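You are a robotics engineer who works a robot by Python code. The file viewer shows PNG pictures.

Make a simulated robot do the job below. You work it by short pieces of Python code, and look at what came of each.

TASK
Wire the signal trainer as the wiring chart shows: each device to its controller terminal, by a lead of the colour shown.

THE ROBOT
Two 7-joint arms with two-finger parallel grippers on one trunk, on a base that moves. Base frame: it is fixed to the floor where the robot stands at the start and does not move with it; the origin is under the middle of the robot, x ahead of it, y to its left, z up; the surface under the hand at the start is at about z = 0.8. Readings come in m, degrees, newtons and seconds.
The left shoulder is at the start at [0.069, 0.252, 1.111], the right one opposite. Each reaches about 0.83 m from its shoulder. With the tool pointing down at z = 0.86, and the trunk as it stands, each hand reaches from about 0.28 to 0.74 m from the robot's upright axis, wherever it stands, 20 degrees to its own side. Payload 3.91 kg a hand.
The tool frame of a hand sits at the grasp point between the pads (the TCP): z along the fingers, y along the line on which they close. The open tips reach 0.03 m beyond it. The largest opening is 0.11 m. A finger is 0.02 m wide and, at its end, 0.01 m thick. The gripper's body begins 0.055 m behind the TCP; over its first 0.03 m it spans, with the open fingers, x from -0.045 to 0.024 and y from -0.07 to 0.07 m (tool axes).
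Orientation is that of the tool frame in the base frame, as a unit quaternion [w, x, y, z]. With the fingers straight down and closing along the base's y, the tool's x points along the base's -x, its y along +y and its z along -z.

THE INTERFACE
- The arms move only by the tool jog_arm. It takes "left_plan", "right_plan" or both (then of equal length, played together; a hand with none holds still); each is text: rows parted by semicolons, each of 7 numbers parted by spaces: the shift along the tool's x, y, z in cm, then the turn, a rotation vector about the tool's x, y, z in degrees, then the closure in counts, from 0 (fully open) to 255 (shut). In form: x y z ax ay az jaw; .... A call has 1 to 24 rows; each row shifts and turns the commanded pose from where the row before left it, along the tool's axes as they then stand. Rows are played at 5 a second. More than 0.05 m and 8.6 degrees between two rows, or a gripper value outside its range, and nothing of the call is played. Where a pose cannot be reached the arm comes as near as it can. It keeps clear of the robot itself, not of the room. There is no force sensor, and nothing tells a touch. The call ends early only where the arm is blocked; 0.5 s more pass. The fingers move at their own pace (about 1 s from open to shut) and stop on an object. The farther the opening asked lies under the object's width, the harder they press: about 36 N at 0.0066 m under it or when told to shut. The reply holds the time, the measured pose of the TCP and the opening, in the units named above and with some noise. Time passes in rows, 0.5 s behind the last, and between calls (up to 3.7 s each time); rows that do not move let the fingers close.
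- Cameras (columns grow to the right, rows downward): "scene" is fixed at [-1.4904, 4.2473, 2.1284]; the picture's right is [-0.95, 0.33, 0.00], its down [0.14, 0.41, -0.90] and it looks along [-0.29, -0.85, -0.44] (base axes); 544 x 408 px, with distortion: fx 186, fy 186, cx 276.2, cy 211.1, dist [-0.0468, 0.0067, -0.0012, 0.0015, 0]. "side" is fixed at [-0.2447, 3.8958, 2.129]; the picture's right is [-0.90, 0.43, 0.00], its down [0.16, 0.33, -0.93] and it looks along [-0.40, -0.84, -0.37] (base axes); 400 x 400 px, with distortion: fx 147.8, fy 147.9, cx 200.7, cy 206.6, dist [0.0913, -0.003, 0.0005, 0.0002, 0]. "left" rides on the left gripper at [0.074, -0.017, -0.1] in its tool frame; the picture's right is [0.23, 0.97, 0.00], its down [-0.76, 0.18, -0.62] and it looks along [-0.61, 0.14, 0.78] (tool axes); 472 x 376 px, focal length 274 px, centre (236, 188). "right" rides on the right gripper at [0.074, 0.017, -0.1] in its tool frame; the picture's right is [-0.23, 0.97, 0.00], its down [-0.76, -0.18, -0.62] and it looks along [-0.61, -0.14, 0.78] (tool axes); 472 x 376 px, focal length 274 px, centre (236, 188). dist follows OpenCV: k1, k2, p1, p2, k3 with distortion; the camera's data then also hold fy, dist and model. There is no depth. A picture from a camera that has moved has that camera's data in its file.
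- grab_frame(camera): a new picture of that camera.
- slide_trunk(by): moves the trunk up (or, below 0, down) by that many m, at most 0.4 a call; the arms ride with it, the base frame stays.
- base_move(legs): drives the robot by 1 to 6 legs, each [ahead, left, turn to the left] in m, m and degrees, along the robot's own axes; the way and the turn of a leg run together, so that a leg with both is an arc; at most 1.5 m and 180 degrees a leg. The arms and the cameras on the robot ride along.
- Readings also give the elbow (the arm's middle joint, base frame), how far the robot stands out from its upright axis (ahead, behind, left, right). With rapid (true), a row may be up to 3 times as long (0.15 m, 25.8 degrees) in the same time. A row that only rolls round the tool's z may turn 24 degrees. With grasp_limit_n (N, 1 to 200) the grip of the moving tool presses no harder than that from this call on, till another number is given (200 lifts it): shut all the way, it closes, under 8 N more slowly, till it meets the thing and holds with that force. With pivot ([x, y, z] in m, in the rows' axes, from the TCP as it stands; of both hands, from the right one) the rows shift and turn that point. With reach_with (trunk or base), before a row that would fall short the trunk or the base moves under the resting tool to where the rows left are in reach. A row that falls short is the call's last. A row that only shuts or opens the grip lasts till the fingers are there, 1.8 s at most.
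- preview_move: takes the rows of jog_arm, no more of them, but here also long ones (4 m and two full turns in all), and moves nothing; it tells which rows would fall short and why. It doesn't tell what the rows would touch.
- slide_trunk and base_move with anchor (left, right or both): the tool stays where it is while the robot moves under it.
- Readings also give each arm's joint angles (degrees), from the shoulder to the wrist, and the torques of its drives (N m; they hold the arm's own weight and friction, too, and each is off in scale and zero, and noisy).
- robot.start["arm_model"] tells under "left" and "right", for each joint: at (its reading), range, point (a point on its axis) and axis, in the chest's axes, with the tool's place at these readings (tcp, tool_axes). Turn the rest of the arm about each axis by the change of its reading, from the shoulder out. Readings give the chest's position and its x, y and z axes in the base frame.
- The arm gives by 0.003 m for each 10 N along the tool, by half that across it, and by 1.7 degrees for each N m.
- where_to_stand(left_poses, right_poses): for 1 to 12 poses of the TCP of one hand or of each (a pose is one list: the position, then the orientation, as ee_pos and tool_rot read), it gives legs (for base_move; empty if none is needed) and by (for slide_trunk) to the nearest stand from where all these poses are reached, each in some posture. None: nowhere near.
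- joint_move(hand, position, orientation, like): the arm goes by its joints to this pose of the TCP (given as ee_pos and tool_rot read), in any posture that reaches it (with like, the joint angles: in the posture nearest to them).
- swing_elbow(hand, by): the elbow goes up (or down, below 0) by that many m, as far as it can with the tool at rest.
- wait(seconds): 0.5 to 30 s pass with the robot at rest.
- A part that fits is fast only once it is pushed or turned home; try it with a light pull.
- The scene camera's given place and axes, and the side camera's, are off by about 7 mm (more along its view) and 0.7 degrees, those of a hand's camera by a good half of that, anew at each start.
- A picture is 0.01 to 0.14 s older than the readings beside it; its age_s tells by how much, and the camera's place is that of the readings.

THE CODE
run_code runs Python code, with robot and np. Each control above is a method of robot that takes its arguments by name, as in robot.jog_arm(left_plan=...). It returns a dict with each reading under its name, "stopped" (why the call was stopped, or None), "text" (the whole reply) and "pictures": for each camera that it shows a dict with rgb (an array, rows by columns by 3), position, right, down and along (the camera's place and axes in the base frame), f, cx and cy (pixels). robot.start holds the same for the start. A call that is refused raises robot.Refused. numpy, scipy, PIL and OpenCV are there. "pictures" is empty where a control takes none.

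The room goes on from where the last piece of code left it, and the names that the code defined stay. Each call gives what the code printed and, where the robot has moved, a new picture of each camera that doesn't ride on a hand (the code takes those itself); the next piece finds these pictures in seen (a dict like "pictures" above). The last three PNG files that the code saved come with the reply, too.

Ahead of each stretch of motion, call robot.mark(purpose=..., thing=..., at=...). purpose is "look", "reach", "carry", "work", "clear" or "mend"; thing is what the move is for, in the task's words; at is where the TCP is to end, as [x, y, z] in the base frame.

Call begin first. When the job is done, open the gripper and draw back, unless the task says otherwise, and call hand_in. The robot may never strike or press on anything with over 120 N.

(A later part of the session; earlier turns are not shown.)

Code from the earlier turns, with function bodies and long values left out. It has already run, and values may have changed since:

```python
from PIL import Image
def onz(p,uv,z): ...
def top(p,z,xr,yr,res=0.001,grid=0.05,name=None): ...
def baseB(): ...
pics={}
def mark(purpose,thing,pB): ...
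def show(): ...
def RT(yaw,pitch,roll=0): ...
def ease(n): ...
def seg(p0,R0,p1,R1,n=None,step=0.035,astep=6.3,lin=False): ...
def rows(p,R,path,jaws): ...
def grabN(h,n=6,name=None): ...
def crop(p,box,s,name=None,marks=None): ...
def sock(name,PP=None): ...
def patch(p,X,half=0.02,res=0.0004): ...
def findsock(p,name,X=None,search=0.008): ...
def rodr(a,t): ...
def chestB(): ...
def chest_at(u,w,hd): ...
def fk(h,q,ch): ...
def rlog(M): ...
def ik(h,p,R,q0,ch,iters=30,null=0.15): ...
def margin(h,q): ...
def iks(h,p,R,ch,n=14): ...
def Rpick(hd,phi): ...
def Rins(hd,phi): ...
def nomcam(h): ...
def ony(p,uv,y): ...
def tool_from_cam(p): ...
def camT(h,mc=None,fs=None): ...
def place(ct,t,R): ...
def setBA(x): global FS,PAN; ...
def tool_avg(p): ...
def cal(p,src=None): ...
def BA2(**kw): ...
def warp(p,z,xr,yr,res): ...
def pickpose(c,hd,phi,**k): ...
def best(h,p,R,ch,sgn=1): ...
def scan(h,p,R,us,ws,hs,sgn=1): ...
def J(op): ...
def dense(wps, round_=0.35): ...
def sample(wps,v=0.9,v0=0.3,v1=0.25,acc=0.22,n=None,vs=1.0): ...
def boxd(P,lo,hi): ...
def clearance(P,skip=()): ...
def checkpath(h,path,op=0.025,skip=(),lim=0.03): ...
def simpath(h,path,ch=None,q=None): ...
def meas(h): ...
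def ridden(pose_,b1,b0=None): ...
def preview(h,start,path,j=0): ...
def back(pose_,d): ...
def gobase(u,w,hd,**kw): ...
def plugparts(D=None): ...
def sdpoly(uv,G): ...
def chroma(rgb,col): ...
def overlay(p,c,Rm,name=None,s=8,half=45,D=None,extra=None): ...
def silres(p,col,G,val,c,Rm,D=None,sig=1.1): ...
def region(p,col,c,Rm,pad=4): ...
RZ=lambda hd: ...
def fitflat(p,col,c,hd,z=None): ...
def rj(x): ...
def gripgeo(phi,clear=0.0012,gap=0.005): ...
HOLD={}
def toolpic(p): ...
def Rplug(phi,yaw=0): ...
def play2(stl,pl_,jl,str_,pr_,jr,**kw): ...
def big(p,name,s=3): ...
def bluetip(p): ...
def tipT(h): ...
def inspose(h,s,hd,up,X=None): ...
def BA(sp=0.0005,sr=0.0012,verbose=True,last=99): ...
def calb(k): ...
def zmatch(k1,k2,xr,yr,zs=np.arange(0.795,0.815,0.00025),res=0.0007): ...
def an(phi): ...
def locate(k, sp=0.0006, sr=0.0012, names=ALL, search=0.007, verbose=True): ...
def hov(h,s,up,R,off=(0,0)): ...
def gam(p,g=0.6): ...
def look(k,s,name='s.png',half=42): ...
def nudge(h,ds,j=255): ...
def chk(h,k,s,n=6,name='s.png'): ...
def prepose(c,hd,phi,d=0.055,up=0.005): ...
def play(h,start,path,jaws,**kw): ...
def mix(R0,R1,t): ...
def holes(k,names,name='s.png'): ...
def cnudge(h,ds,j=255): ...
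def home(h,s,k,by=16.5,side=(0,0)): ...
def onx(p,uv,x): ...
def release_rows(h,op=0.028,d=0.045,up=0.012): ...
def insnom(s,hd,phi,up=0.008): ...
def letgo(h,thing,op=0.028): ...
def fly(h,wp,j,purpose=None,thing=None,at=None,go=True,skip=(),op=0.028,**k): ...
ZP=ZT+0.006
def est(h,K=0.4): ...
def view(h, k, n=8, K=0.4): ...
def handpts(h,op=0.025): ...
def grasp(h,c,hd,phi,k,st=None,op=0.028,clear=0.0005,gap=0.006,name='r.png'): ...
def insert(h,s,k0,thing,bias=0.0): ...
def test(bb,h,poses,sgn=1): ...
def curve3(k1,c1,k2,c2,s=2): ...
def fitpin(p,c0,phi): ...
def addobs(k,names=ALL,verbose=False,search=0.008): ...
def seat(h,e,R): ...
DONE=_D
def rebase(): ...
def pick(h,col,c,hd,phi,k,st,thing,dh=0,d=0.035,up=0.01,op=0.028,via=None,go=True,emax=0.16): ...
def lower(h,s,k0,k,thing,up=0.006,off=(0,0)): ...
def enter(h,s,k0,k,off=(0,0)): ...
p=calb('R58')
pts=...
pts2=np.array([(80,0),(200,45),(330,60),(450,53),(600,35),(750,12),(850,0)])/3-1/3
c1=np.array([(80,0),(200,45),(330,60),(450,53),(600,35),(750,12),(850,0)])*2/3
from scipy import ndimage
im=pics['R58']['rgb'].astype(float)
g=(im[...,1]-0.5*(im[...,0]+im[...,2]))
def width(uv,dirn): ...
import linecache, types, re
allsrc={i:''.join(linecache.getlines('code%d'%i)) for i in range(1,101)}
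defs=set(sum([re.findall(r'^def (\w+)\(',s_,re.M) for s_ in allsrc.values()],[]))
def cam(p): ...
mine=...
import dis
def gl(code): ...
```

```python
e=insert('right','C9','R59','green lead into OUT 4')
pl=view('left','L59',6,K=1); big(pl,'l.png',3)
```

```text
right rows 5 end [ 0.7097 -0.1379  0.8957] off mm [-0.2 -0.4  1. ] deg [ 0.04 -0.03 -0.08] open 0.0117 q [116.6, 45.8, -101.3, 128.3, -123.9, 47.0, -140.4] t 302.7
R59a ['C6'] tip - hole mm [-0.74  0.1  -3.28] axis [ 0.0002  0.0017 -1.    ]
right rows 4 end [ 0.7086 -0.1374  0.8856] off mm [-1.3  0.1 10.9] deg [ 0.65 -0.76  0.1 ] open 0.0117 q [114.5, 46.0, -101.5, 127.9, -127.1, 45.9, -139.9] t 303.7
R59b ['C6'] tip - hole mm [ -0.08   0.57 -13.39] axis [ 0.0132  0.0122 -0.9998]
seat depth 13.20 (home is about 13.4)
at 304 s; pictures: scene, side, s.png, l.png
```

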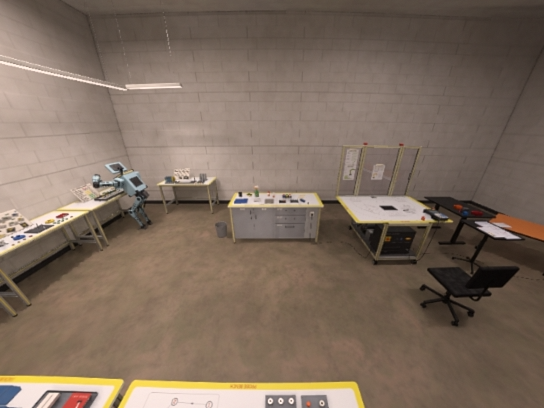

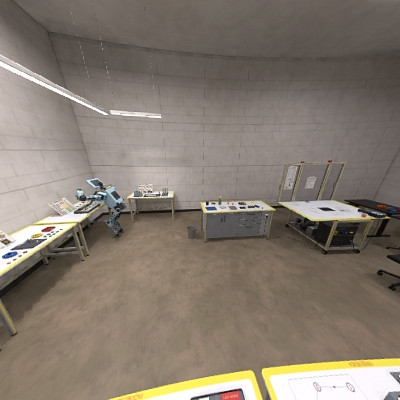

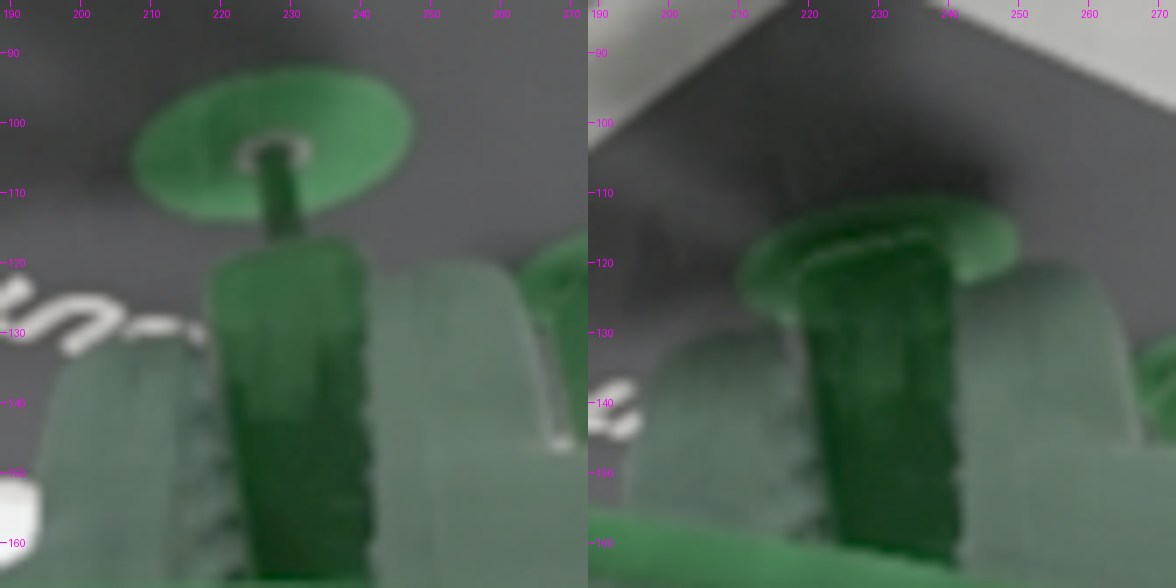

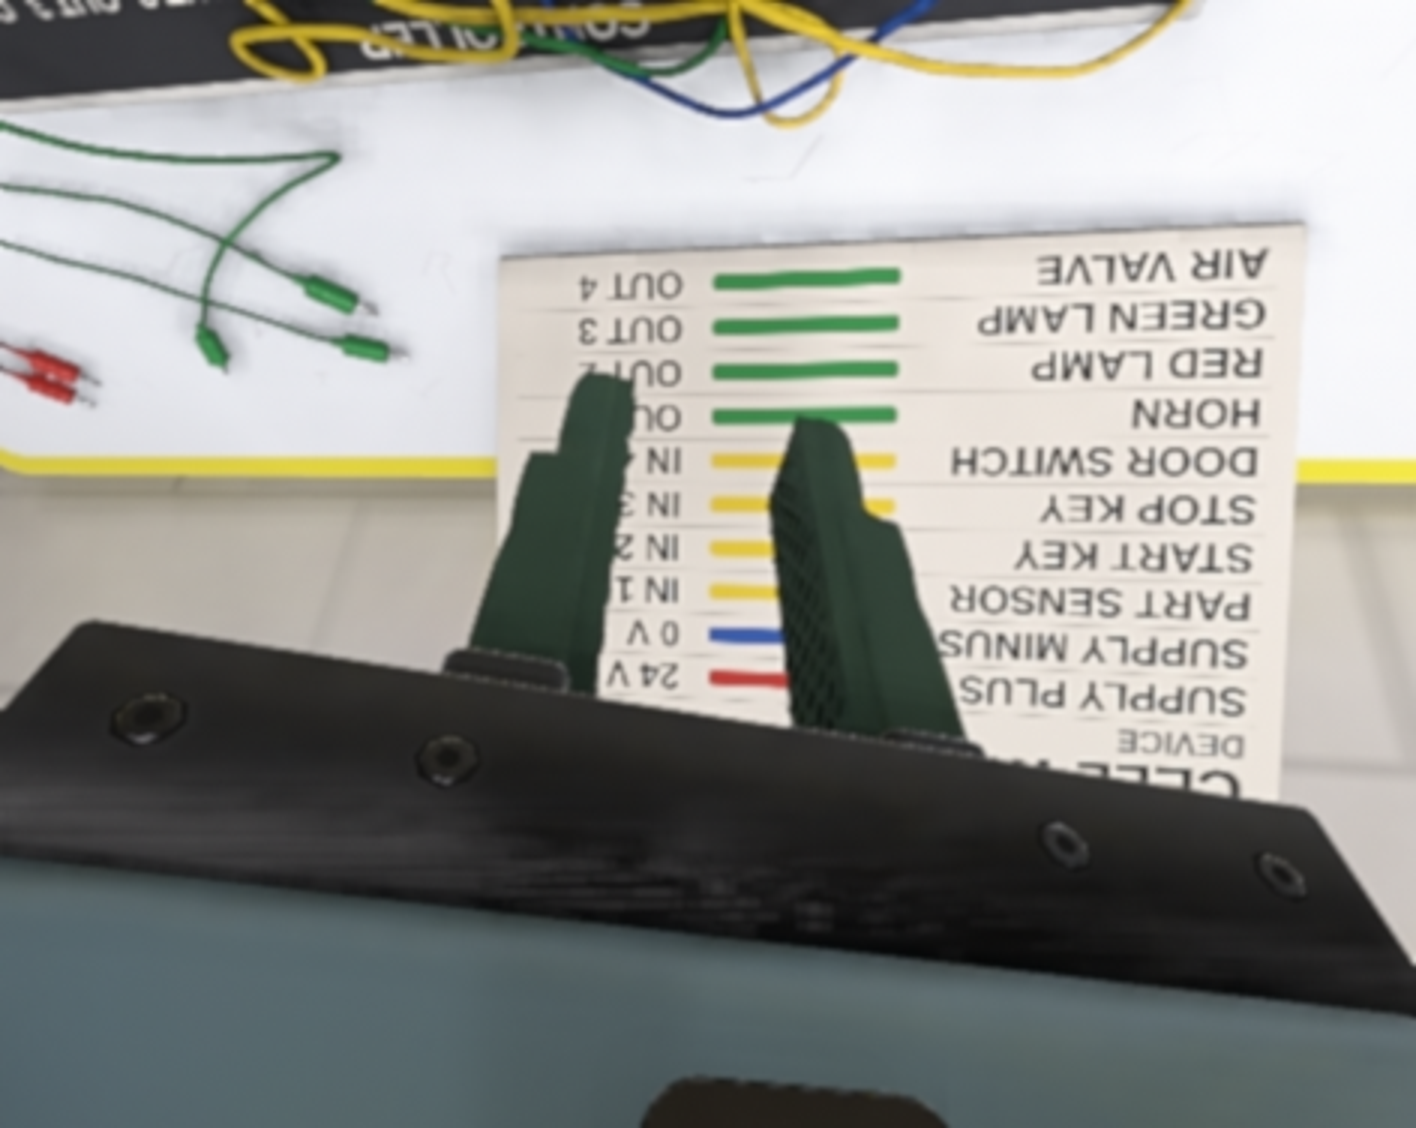

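```python
DONE['C9']='green'
look('R55b','D9','a.png'); look('R52b','C8','b.png'); look('R59b','C9','c.png')
Image.fromarray(np.hstack([np.array(Image.open(n_))[:,:588] for n_ in('a.png','b.png','c.png')])).save('s.png')
import os; [os.remove(n_) for n_ in('a.png','b.png','c.png')]
for c_,hd_ in [((1.0296,-0.216),-10),((0.962,-0.1),55),((0.998,-0.099),70)]:
    print(fitflat(pl,'green',np.array([*c_,ZP]),hd_))
top(pl,ZP,(0.8,1.1),(-0.42,0.02),res=0.0004,name='l.png')
cG=fitflat(pl,'green',np.array([1.0296,-0.216,ZP]),-10)
us=(0.15,0.18,0.21,0.25); ws=(-0.15,-0.1,-0.06,0,0.05,0.1)
for phi in (34,40):
    print('pick',phi); scan('right',*pickpose(cG[0],cG[1],phi),us,ws,(0,))
    print('ins'); scan('right',*insnom('D6',20,phi,-0.014),us,ws,(0,))
```

```text
(array([ 0.9941, -0.213 ,  0.8068]), np.float64(-22.618115486004275), np.float64(0.13925119816951798))
(array([ 0.9501, -0.095 ,  0.8068]), np.float64(46.50181142104872), np.float64(0.10700410559431436))
(array([ 0.9987, -0.0991,  0.8068]), np.float64(67.74949081091889), np.float64(0.11101645705180524))
pick 34
      w: -0.15 -0.10 -0.06  0.00  0.05  0.10
   0 0.15     -     -     -    -3    11    14
   0 0.18     -     5    20    24    22    20
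   0 0.21    12    22    22    19    17    15
   0 0.25    19    21    19    15    12    10
ins
      w: -0.15 -0.10 -0.06  0.00  0.05  0.10
   0 0.15    13    21    28    23    17    12
   0 0.18    12    20    27    19    12     7
   0 0.21    11    18    24    14     7     2
   0 0.25     8    15    19     9     2     -
pick 40
      w: -0.15 -0.10 -0.06  0.00  0.05  0.10
   0 0.15     -     -     -     -    -3     3
   0 0.18     -    -4    15    25    29    30
   0 0.21    11    22    29    26    25    24
   0 0.25    20    27    25    22    20    18
ins
      w: -0.15 -0.10 -0.06  0.00  0.05  0.10
   0 0.15    13    21    28    20    14     9
   0 0.18    12    19    25    16     9     4
   0 0.21    10    17    21    12     5     -
   0 0.25     7    13    16     7     -     -
at 304 s; pictures: s.png, l.png
```

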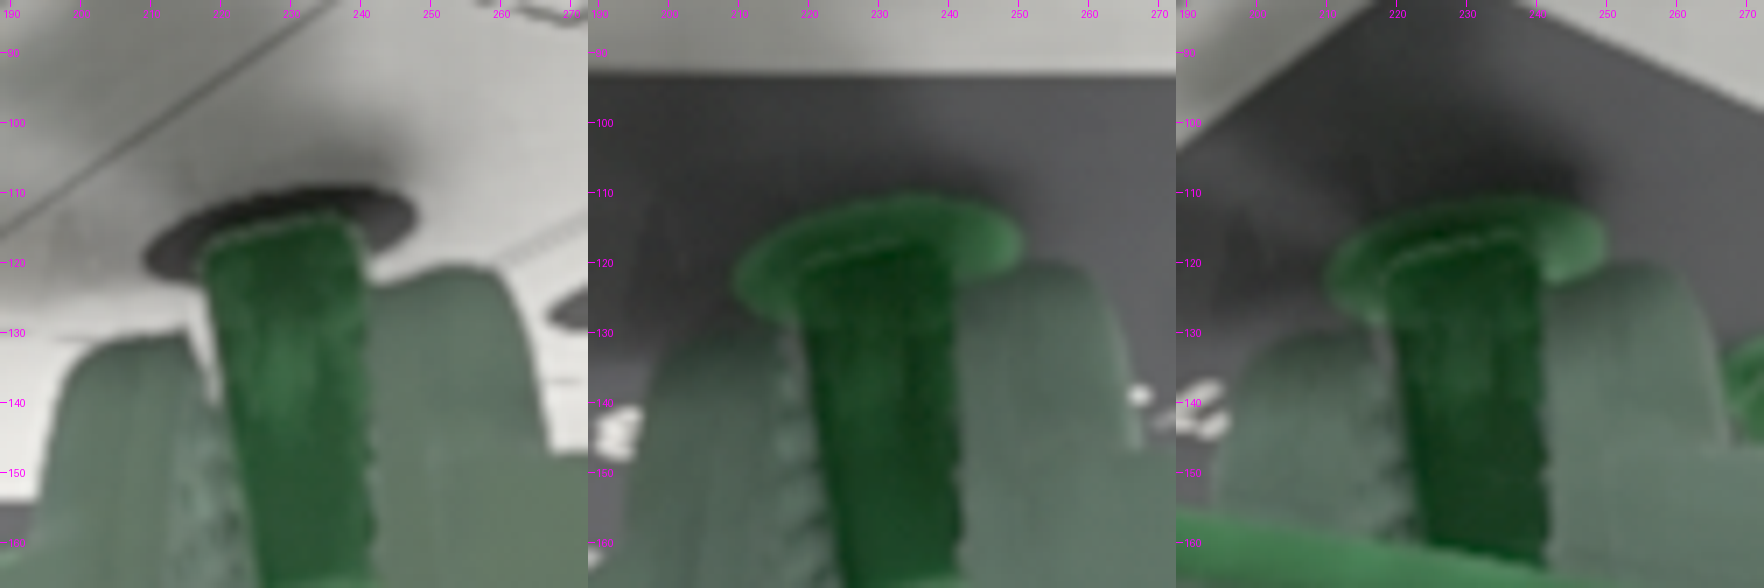

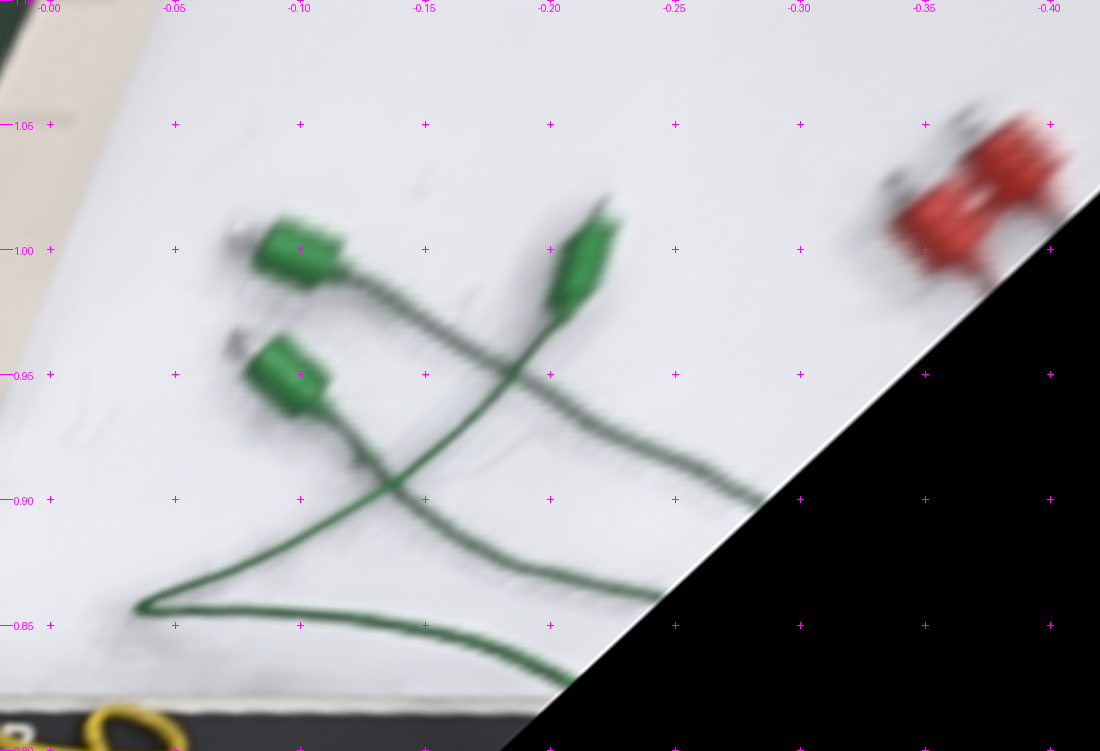

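```python
h='right'; cG2,hG2=cG[0],cG[1]; phi=38
st,pre,pj,e,b=release_rows(h)
PG=prepose(cG2,hG2,phi,0.035,0.01)
via=[(b[0]+[0,0,0.08],b[1]),(np.array([0.78,-0.19,1.07]),RT(-50,10)),(np.array([0.87,-0.19,1.05]),RT(-150,-25))]
wp1=[e,b]+via+[(PG[0]+[0,0,0.045],PG[1]),PG]
p1=fly(h,wp1,J(0.028),go=False)
G=pickpose(cG2,hG2,phi)
for hd in (10,20,30):
    I=insnom('D6',hd,phi,0.03); I2=insnom('D6',hd,phi,-0.014)
    wp2=[G,(G[0]+[0,0,0.03],G[1]),(np.array([0.93,-0.19,0.99]),G[1]),(np.array([0.85,-0.16,1.06]),RT(-150,-25)),(np.array([0.72,-0.08,1.07]),RT(-50,10)),(I[0]+[0,0,0.07],mix(RT(-50,10),I[1],0.9)),I,I2]
    print(hd); p2=fly(h,wp1+wp2,J(0.028),go=False,op=0.012)
    test(tuple(baseB()),h,[('D6',I2)])
```

```text
41 rows; finger-plugs 17mm@0 ; err 0.000 margin 11 jump 10 elbowz 1.09 q [117, 14, -111, 76, -142, 72, 104] ; every row is in reach
10
75 rows; finger-plugs 13mm@0, finger-bench 12mm@38, finger-panel 5mm@73 ; err 0.000 margin 11 jump 10 elbowz 1.07 q [132, -10, -111, 122, -124, 85, -51] ; every row is in reach
(np.float64(0.2523617695038614), np.float64(-0.06424474525500057), np.float64(-0.10000000000000142))
    D6 (14, [129, -9, -110, 122, -125, 88, -53]) finger-panel 5mm@0, finger-plugs 14mm@0
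20
76 rows; finger-plugs 13mm@0, finger-bench 14mm@38, finger-panel 5mm@74 ; err 0.000 margin 11 jump 10 elbowz 1.07 q [130, -5, -111, 125, -130, 82, -60] ; every row is in reach
(np.float64(0.2523617695038614), np.float64(-0.06424474525500057), np.float64(-0.10000000000000142))
    D6 (18, [128, -4, -110, 126, -131, 84, -61]) finger-panel 5mm@0, finger-plugs 10mm@0
30
78 rows; finger-plugs 13mm@0, finger-bench 14mm@38, finger-panel 5mm@76 ; err 0.000 margin 11 jump 10 elbowz 1.07 q [127, 0, -111, 128, -135, 77, -71] ; every row is in reach
(np.float64(0.2523617695038614), np.float64(-0.06424474525500057), np.float64(-0.10000000000000142))
    D6 (15, [126, 1, -110, 128, -135, 79, -72]) finger-panel 5mm@0, finger-plugs 9mm@0
at 304 s; pictures: scene, side
```

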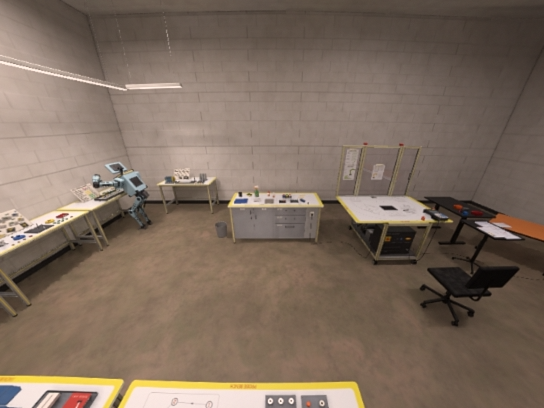

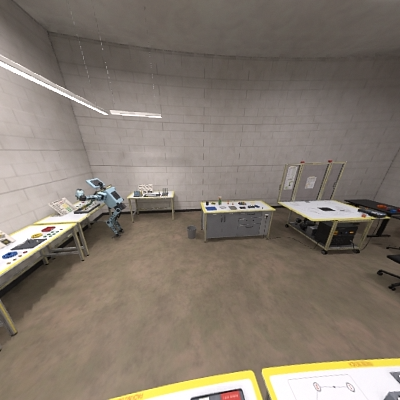

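```python
e,b=letgo(h,'green lead in OUT 4')
via=[b,(b[0]+[0,0,0.08],b[1]),(np.array([0.78,-0.19,1.07]),RT(-50,10)),(np.array([0.87,-0.19,1.05]),RT(-150,-25))]
c2,hd2=pick(h,'green',cG2,hG2,38,'R60',e,'free plug of the green lead',via=via)
big(pics['R60'],'l.png',2)
```

```text
right rows 2 end [ 0.7093 -0.1378  0.8855] off mm [-0.5 -0.3  0.4] deg [ 0.16 -0.14  0.02] open 0.0279 q [114.9, 45.8, -101.5, 127.9, -126.0, 46.5, -140.2] t 304.7
46 rows; finger-plugs 17mm@0 ; err 0.000 margin 10 jump 9 elbowz 1.09 q [117, 15, -111, 77, -142, 73, 104] ; every row is in reach
right rows 46 end [ 0.9499 -0.1947  0.8593] off mm [ 0.1 -0.2 -0.2] deg [-0.29  0.14 -0.28] open 0.0279 q [119.1, 14.1, -113.9, 77.2, -139.9, 72.0, 105.5] t 314.5
plug [ 0.9934 -0.2122  0.8068] -16.509238931087058 0.11481107691314571
finger-bench 0mm@4
right rows 7 end [ 0.9716 -0.2043  0.8281] off mm [-1.2  1.8  0.9] deg [ 0.15 -0.22 -0.03] open 0.0117 q [116.2, 14.9, -116.3, 72.0, -143.6, 60.9, 102.7] t 316.3
by readings a 23.10 n -21.38 y 1.43; nominal a 21.49 n -20.46
pin fit: shift [-0.5   0.48] rms 0.23 a 21.80 n -20.21 y 0.48
at 316 s; pictures: scene, side, s.png, l.png
```

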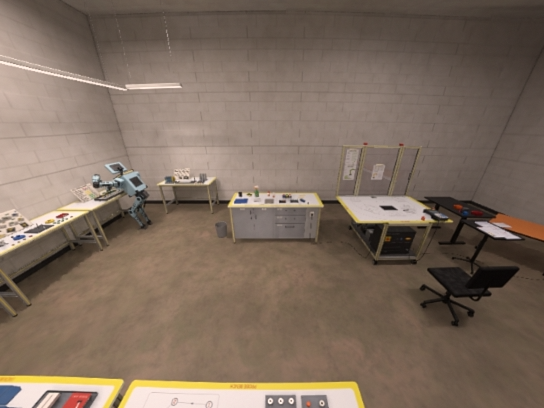

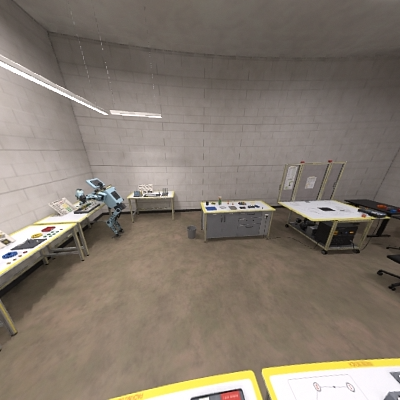

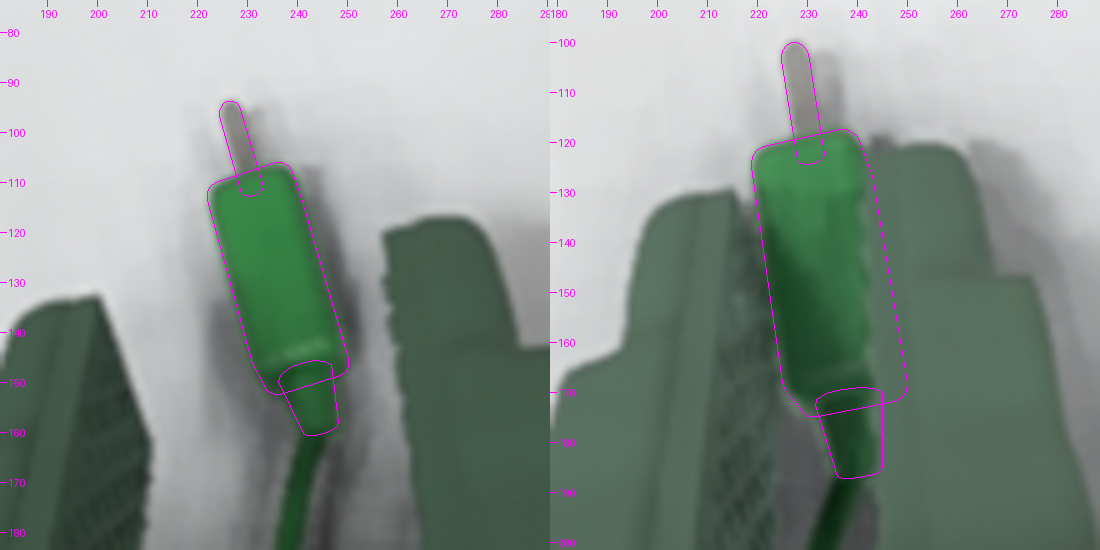

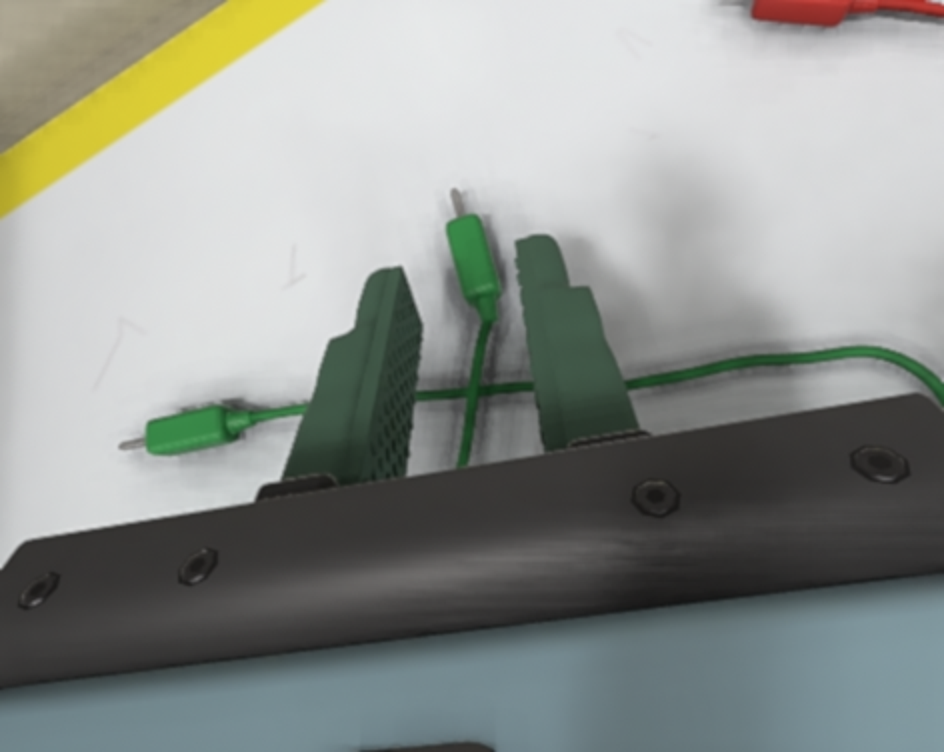

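```python
st=est(h); H=inspose(h,'D6',18,0.04)
wp=[st,(st[0]+[0,0,0.03],st[1]),(np.array([0.93,-0.22,0.97]),st[1]),(np.array([0.85,-0.25,1.04]),RT(-150,-25)),(np.array([0.74,-0.23,1.06]),RT(-50,10)),(np.array([0.645,-0.09,1.02]),mix(RT(-50,10),H[1],0.7)),(H[0]+[0,-0.01,0.045],H[1]),H]
path=fly(h,wp,255,go=False,op=0.012,v0=0.2,v1=0.1,acc=0.2)
if preview(h,st,path,255).startswith('every'):
    mark('carry','green lead to AIR VALVE',H[0]); play(h,st,path,255)
    t,R,e=chk(h,'R61','D6'); big(pics['R61'],'r.png',3)
    pl=view('left','L61',4,K=1); big(pl,'l.png',2)
```

```text
38 rows; finger-bench 30mm@0 ; err 0.000 margin 13 jump 11 elbowz 1.08 q [136, -3, -103, 127, -120, 85, -63] ; every row is in reach
right rows 38 end [0.6017 0.0135 0.9402] off mm [-1.3 -1.1  0.4] deg [ 0.33 -0.01 -0.04] open 0.0117 q [140.4, -4.4, -106.3, 127.5, -119.2, 79.6, -58.8] t 324.7
R61 ['D3', 'D5', 'D6', 'C6'] tip - hole mm [-0.82 -0.93 40.74] axis [ 0.0006  0.006  -1.    ]
at 325 s; pictures: scene, side, s.png, r.png, l.png
```

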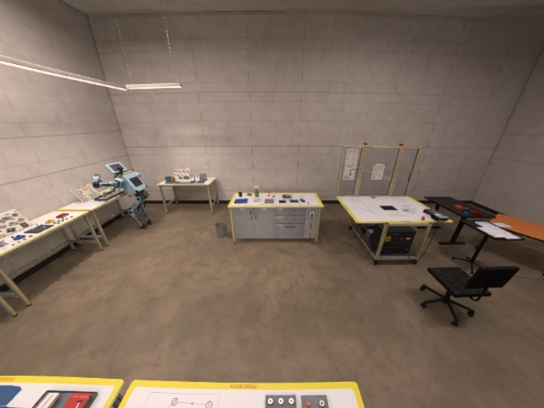

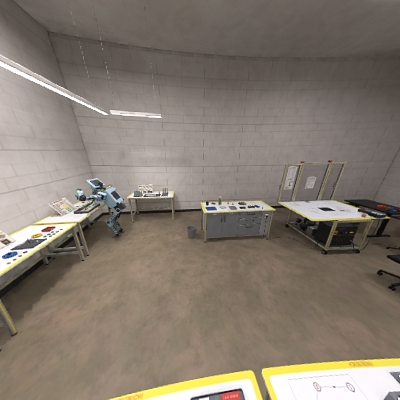

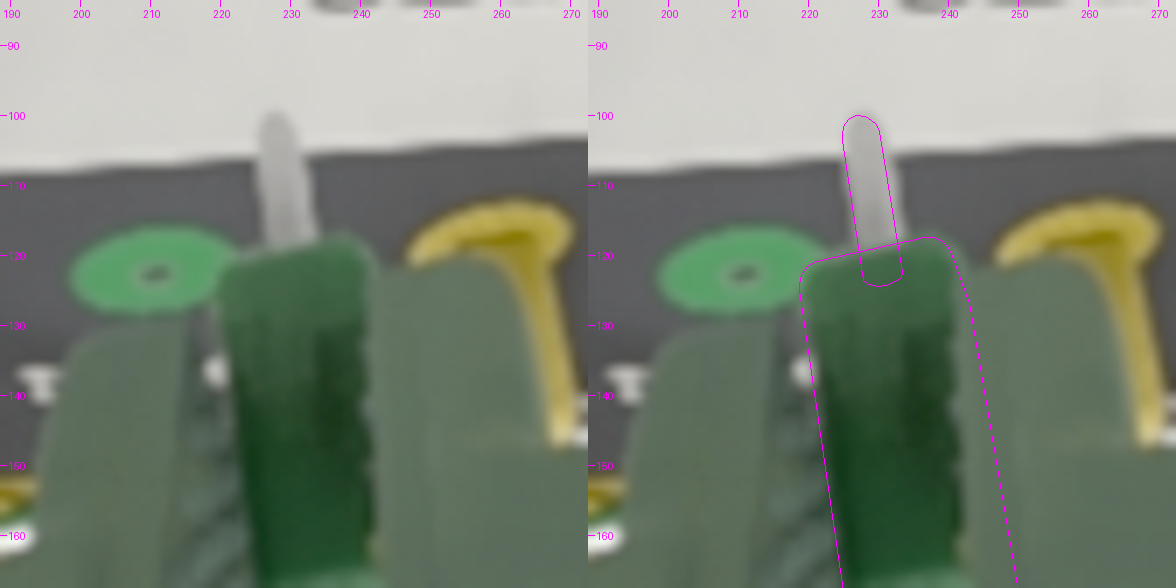

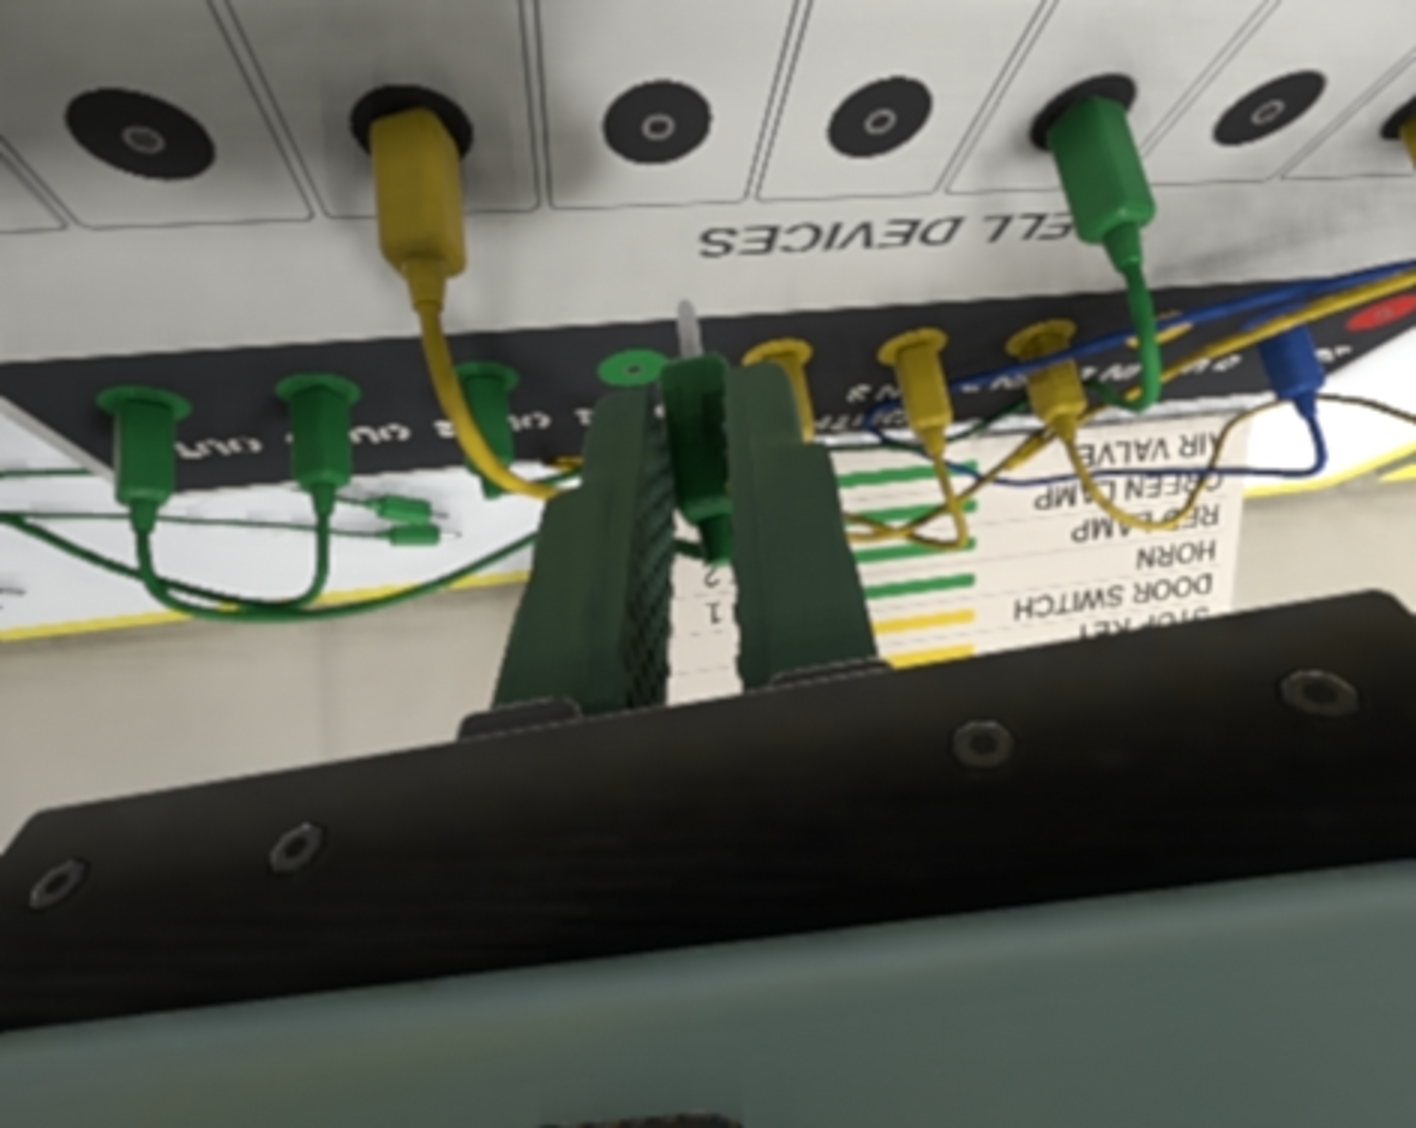

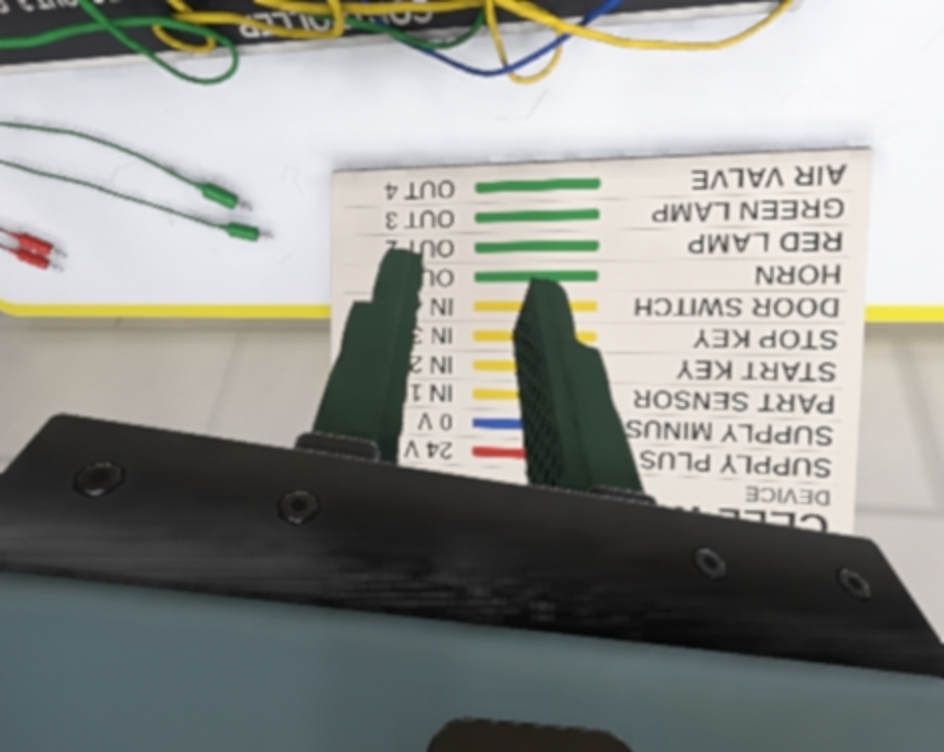

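```python
HOLD[h]['c0']=HOLD[h]['c0']+np.array([0,0.00015,0])
e=insert('right','D6','R61','green lead into AIR VALVE')
pl=view('left','L62',6,K=1); big(pl,'l.png',2); big(pics['R61b'],'r.png',2)
```

```text
right rows 8 end [0.601  0.0134 0.8968] off mm [-2.1 -0.8  2. ] deg [-0.27  0.11  0.02] open 0.0117 q [135.8, -7.1, -112.1, 126.1, -125.6, 79.2, -55.6] t 326.8
R61a ['D3', 'D5'] tip - hole mm [-1.57 -0.34 -2.93] axis [-0.0012  0.0021 -1.    ]
right rows 4 end [0.6005 0.0137 0.8869] off mm [-2.6 -0.5 12.2] deg [ 0.26 -1.03 -0.1 ] open 0.0117 q [134.4, -8.0, -113.8, 125.7, -128.3, 79.9, -54.1] t 327.8
R61b ['D3', 'D5'] tip - hole mm [ -1.69  -0.18 -12.52] axis [ 0.0187  0.0088 -0.9998]
seat depth 13.27 (home is about 13.4)
at 328 s; pictures: scene, side, s.png, l.png, r.png
```

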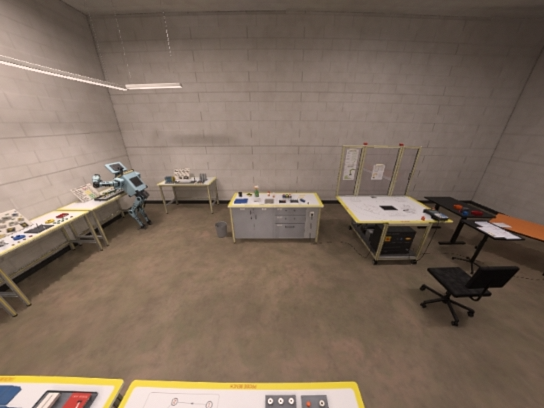

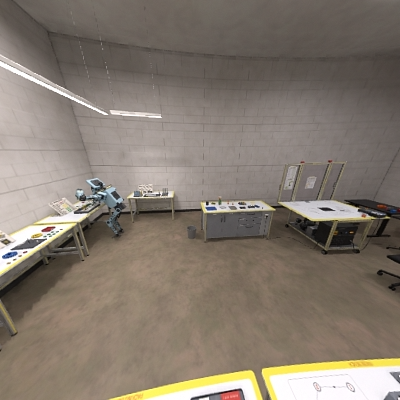

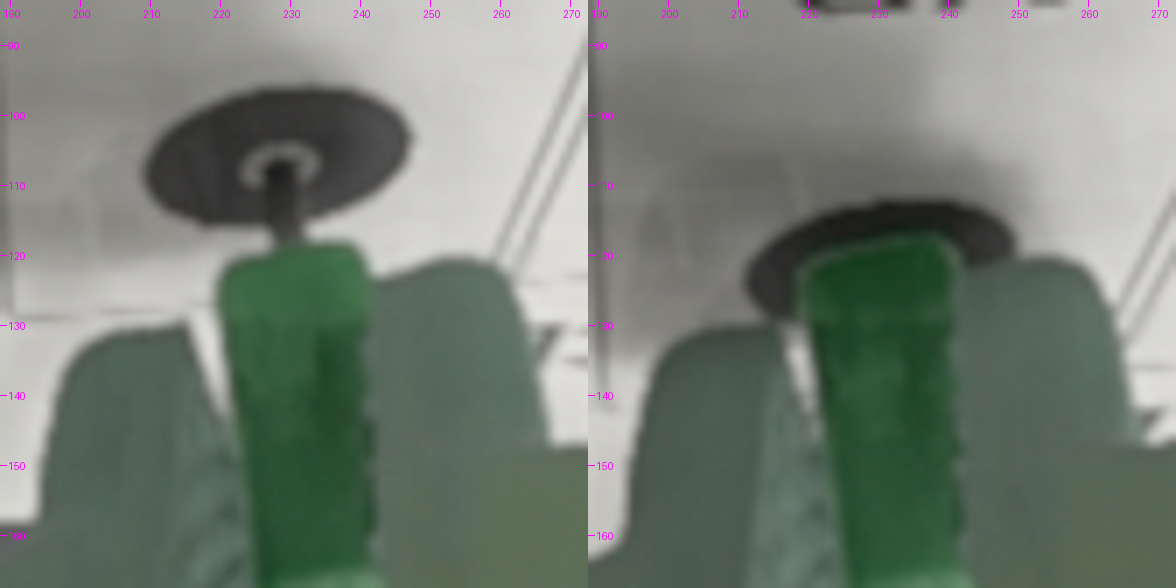

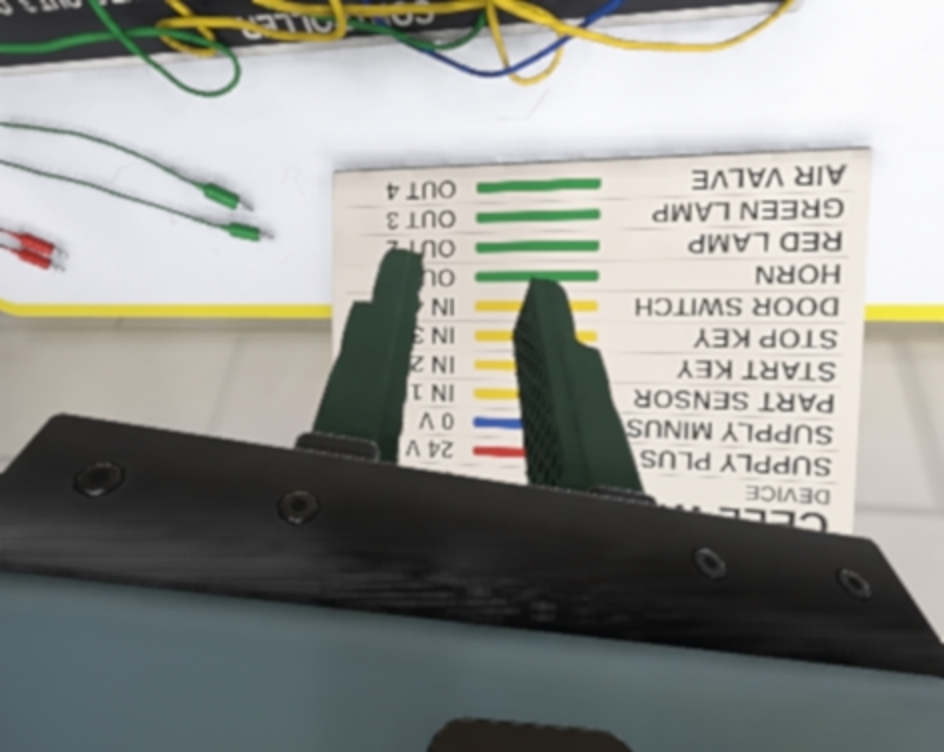

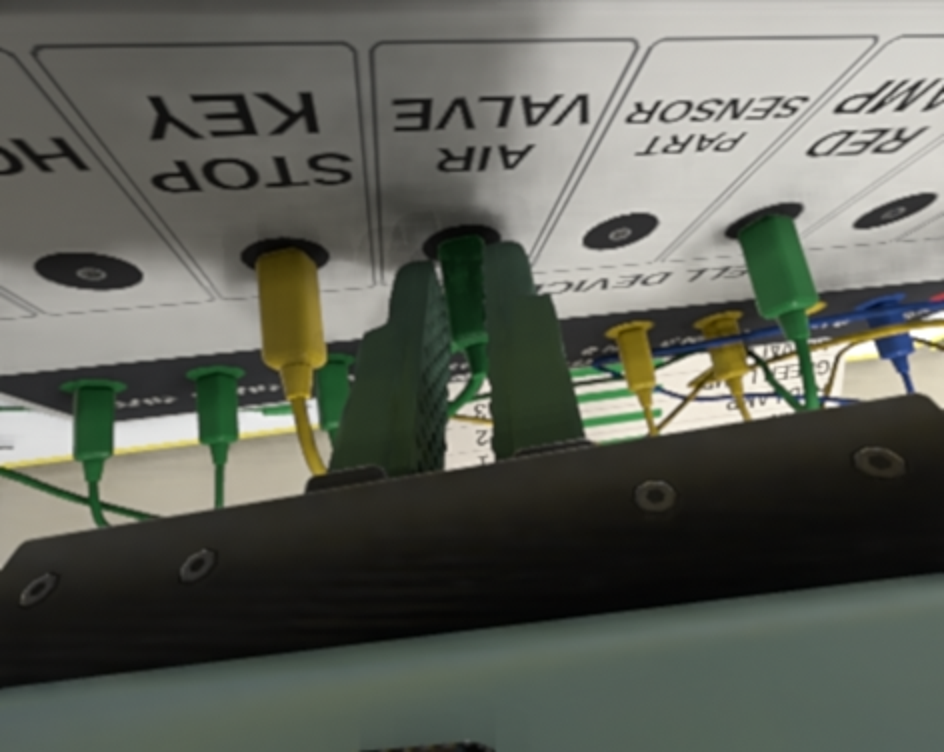

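```python
DONE['D6']='green'
cA,hA,_=fitflat(pl,'green',np.array([0.95,-0.095,ZP]),46); cB,hB,_=fitflat(pl,'green',np.array([0.9987,-0.099,ZP]),68); print(cA,hA,cB,hB)
bb=tuple(baseB())
test(bb,h,[('A %d %d'%(ph,dh),pickpose(cA,hA+dh,ph)) for ph in(34,38,42) for dh in(0,-10)]+[('B %d %d'%(ph,dh),pickpose(cB,hB+dh,ph)) for ph in(34,38,42) for dh in(0,-10)])
test(bb,h,[('C6 %d %d'%(ph,hd),insnom('C6',hd,ph,-0.014)) for ph in(34,38,42) for hd in(-15,0,10,18,30,45)])
test(bb,h,[('D8 %d %d'%(ph,hd),insnom('D8',hd,ph,-0.014)) for ph in(34,38,42) for hd in(-15,0,15,30)])
```

```text
[ 0.9488 -0.095   0.8068] 46.26100225320701 [ 0.9971 -0.0996  0.8068] 69.0146895177491
(np.float64(0.2523617695038614), np.float64(-0.06424474525500057), np.float64(-0.10000000000000142))
    A 34 0 (47, [105, 26, -99, 76, -116, 17, 20]) finger-bench 1mm@0, body-bench 19mm@0
    A 34 -10 (22, [86, 24, -70, 81, -141, 37, 26]) finger-bench 1mm@0, body-bench 19mm@0
    A 38 0 (47, [107, 25, -100, 75, -110, 21, 15]) finger-bench 1mm@0, body-bench 26mm@0
    A 38 -10 (28, [101, 25, -91, 80, -135, 32, 39]) finger-bench 1mm@0, body-bench 26mm@0
    A 42 0 (46, [107, 24, -98, 74, -106, 27, 11]) finger-bench 1mm@0
    A 42 -10 (36, [105, 23, -96, 78, -128, 33, 37]) finger-bench 1mm@0
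    B 34 0 (9, [102, 7, -86, 24, -42, 50, -80]) finger-bench 1mm@0, body-bench 19mm@0
    B 34 -10 (30, [103, 16, -92, 46, -49, 31, -60]) finger-bench 1mm@0, body-bench 19mm@0
    B 38 0 (8, [101, 6, -76, 24, -57, 53, -74]) finger-bench 1mm@0, body-bench 26mm@0
    B 38 -10 (29, [101, 15, -84, 45, -65, 37, -51]) finger-bench 1mm@0, body-bench 26mm@0
    B 42 0 (6, [103, 4, -79, 22, -59, 54, -71]) finger-bench 1mm@0
    B 42 -10 (28, [103, 13, -86, 43, -67, 40, -47]) finger-bench 1mm@0
(np.float64(0.2523617695038614), np.float64(-0.06424474525500057), np.float64(-0.10000000000000142))
    C6 34 -15 (13, [127, -9, -108, 97, -114, 89, -55]) finger-panel 5mm@0, finger-plugs 12mm@0, body-plugs 28mm@0
    C6 34 0 (19, [126, -4, -107, 104, -120, 83, -66]) finger-panel 5mm@0, finger-plugs 15mm@0
    C6 34 10 (23, [124, 0, -106, 108, -124, 80, -75]) finger-panel 5mm@0, finger-plugs 14mm@0
    C6 34 18 (26, [123, 4, -105, 110, -127, 76, -83]) finger-panel 5mm@0, finger-plugs 11mm@0
    C6 34 30 (31, [120, 9, -103, 112, -129, 71, -96]) finger-panel 5mm@0, finger-plugs 9mm@0, body-plugs 26mm@0, cam-plugs 28mm@0
    C6 34 45 (31, [118, 14, -101, 113, -126, 62, -115]) finger-panel 5mm@0, finger-plugs 4mm@0, body-plugs 25mm@0
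    C6 38 -15 (12, [127, -11, -110, 98, -116, 90, -52]) finger-panel 5mm@0, finger-plugs 12mm@0, body-plugs 23mm@0
    C6 38 0 (18, [126, -5, -109, 106, -124, 85, -62]) finger-panel 5mm@0, finger-plugs 15mm@0, body-plugs 29mm@0
    C6 38 10 (22, [125, 0, -109, 110, -128, 80, -71]) finger-panel 5mm@0, finger-plugs 14mm@0, body-plugs 27mm@0
    C6 38 18 (26, [124, 3, -108, 112, -132, 76, -78]) finger-panel 5mm@0, finger-plugs 11mm@0, body-plugs 25mm@0
    C6 38 30 (29, [122, 9, -107, 115, -134, 69, -91]) finger-panel 5mm@0, finger-plugs 9mm@0, body-plugs 22mm@0, cam-plugs 24mm@0
    C6 38 45 (28, [119, 15, -104, 115, -132, 59, -110]) finger-panel 5mm@0, finger-plugs 2mm@0, body-plugs 22mm@0, cam-plugs 28mm@0
    C6 42 -15 (10, [127, -13, -111, 99, -119, 92, -50]) finger-panel 5mm@0, finger-plugs 12mm@0, body-plugs 18mm@0, cam-plugs 30mm@0
    C6 42 0 (16, [127, -6, -111, 107, -127, 86, -59]) finger-panel 5mm@0, finger-plugs 15mm@0, body-plugs 23mm@0
    C6 42 10 (21, [126, -2, -111, 111, -133, 81, -67]) finger-panel 5mm@0, finger-plugs 14mm@0, body-plugs 22mm@0
    C6 42 18 (25, [125, 3, -110, 114, -136, 77, -74]) finger-panel 5mm@0, finger-plugs 11mm@0, body-plugs 20mm@0
    C6 42 30 (24, [122, 9, -108, 117, -140, 69, -87]) finger-panel 5mm@0, finger-plugs 9mm@0, body-plugs 17mm@0, cam-plugs 23mm@0
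    C6 42 45 (24, [117, 17, -104, 117, -139, 59, -108]) finger-panel 5mm@0, finger-plugs 0mm@0, body-plugs 18mm@0, cam-plugs 27mm@0
(np.float64(0.2523617695038614), np.float64(-0.06424474525500057), np.float64(-0.10000000000000142))
    D8 34 -15 (16, [134, -3, -113, 128, -112, 90, -32]) finger-panel 5mm@0, finger-plugs 12mm@0
    D8 34 0 (10, [133, 3, -113, 134, -121, 88, -44]) finger-panel 5mm@0, finger-plugs 15mm@0
    D8 34 15 (5, [127, 11, -111, 138, -131, 86, -61]) finger-panel 5mm@0, finger-plugs 12mm@0
    D8 34 30 (3, [120, 21, -106, 141, -137, 82, -83]) finger-panel 5mm@0, finger-plugs 9mm@0
    D8 38 -15 (15, [135, -6, -115, 128, -113, 93, -29]) finger-panel 5mm@0, finger-plugs 12mm@0
    D8 38 0 (9, [134, 0, -115, 135, -124, 90, -40]) finger-panel 5mm@0, finger-plugs 15mm@0
    D8 38 15 (4, [129, 9, -114, 140, -135, 88, -57]) finger-panel 5mm@0, finger-plugs 12mm@0
    D8 38 30 (1, [119, 21, -109, 143, -143, 83, -80]) finger-panel 5mm@0, finger-plugs 9mm@0
    D8 42 -15 (14, [136, -9, -116, 128, -114, 95, -25]) finger-panel 5mm@0, finger-plugs 12mm@0
    D8 42 0 (8, [135, -3, -118, 135, -126, 92, -36]) finger-panel 5mm@0, finger-plugs 15mm@0
    D8 42 15 (3, [130, 6, -118, 141, -139, 89, -52]) finger-panel 5mm@0, finger-plugs 12mm@0
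    D8 42 30 None finger-panel 5mm@0, finger-plugs 9mm@0
at 328 s; pictures: none, as the robot has not moved
```

```python
st,pre,pj,e,b=release_rows(h); phi=35
PG=prepose(cB,hB-10,phi,0.035,0.01)
def viaB(b): return [b,(b[0]+[0.005,0,0.07],b[1]),(np.array([0.72,-0.08,1.06]),RT(-45,10)),(np.array([0.87,-0.15,1.03]),RT(-100,-25))]
p1=fly(h,[e]+viaB(b)+[(PG[0]+[0,0,0.045],PG[1]),PG,pickpose(cB,hB-10,phi)],J(0.028),go=False)
if preview(h,e,p1,J(0.028)).startswith('every'):
    e,b=letgo(h,'green lead in AIR VALVE')
    c2,hd2=pick(h,'green',cB,hB,phi,'R63',e,'last green lead',dh=-10,via=viaB(b))
    big(pics['R63'],'l.png',2)
```

```text
29 rows; finger-plugs 16mm@0, finger-bench 1mm@27, body-bench 21mm@27 ; err 0.000 margin 13 jump 8 elbowz 1.00 q [97, 15, -76, 45, -69, 38, -54] ; right hand would fall short: row 3 (row 3: the arm would meet the robot's body; short by 0.004 m and 1.0 degrees; another posture of the arm reaches the last pose; with reach_with the robot looks for a place from which the rows are in reach)
at 328 s; pictures: scene, side
```

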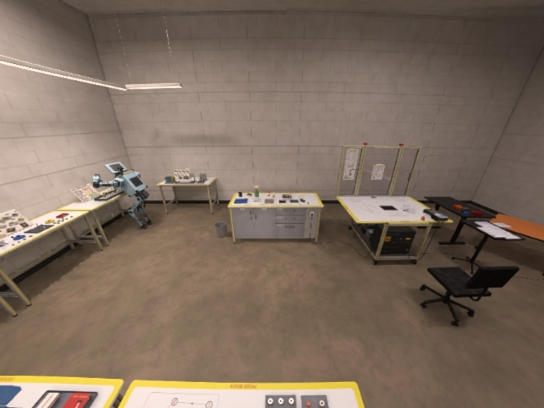

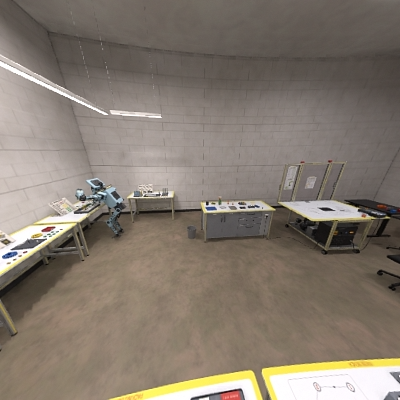

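```python
def viaB(e,d=0.025):
    b=back(e,d); b=(b[0]+[0,0,0.022],b[1])
    return [b,(b[0]+[0.004,0,0.05],mix(b[1],RT(-45,10),0.1)),(np.array([0.72,-0.08,1.06]),RT(-45,10)),(np.array([0.87,-0.15,1.03]),RT(-100,-25))]
p1=fly(h,[e]+viaB(e)+[(PG[0]+[0,0,0.045],PG[1]),PG,pickpose(cB,hB-10,phi)],J(0.028),go=False)
if preview(h,e,p1,J(0.028)).startswith('every'):
    e,b=letgo(h,'green lead in AIR VALVE')
    c2,hd2=pick(h,'green',cB,hB,phi,'R63',e,'last green lead',dh=-10,via=viaB(e))
    big(pics['R63'],'l.png',2)
```

```text
28 rows; finger-plugs 15mm@0, finger-bench 1mm@26, body-bench 21mm@26 ; err 0.000 margin 15 jump 8 elbowz 1.00 q [97, 15, -76, 45, -69, 38, -54] ; every row is in reach
right rows 2 end [0.6029 0.0141 0.8859] off mm [-0.1 -0.1 -0.5] deg [-0.27 -0.13  0.37] open 0.0282 q [134.4, -7.6, -113.8, 125.5, -127.6, 78.8, -55.2] t 328.6
30 rows; finger-plugs 15mm@0 ; err 0.000 margin 15 jump 8 elbowz 1.01 q [99, 23, -78, 57, -71, 37, -46] ; every row is in reach
right rows 30 end [ 0.9713 -0.1418  0.8567] off mm [-0.2  0.4 -0.3] deg [-0.1   0.02  0.26] open 0.0282 q [100.3, 22.9, -80.6, 57.3, -68.8, 36.1, -46.4] t 335.4
plug [ 0.9971 -0.0992  0.8068] 69.26089352817291 0.11425957552507994
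finger-bench 1mm@4
right rows 7 end [ 0.987  -0.1177  0.8267] off mm [1.1 0.5 0.4] deg [-0.06  0.03  0.09] open 0.0121 q [97.7, 14.8, -77.7, 44.9, -66.6, 37.2, -54.6] t 337.3
by readings a 21.09 n -19.89 y -0.69; nominal a 22.02 n -19.49
pin fit: shift [1.21 0.82] rms 0.19 a 22.77 n -19.24 y 0.82
at 337 s; pictures: scene, side, s.png, l.png
```

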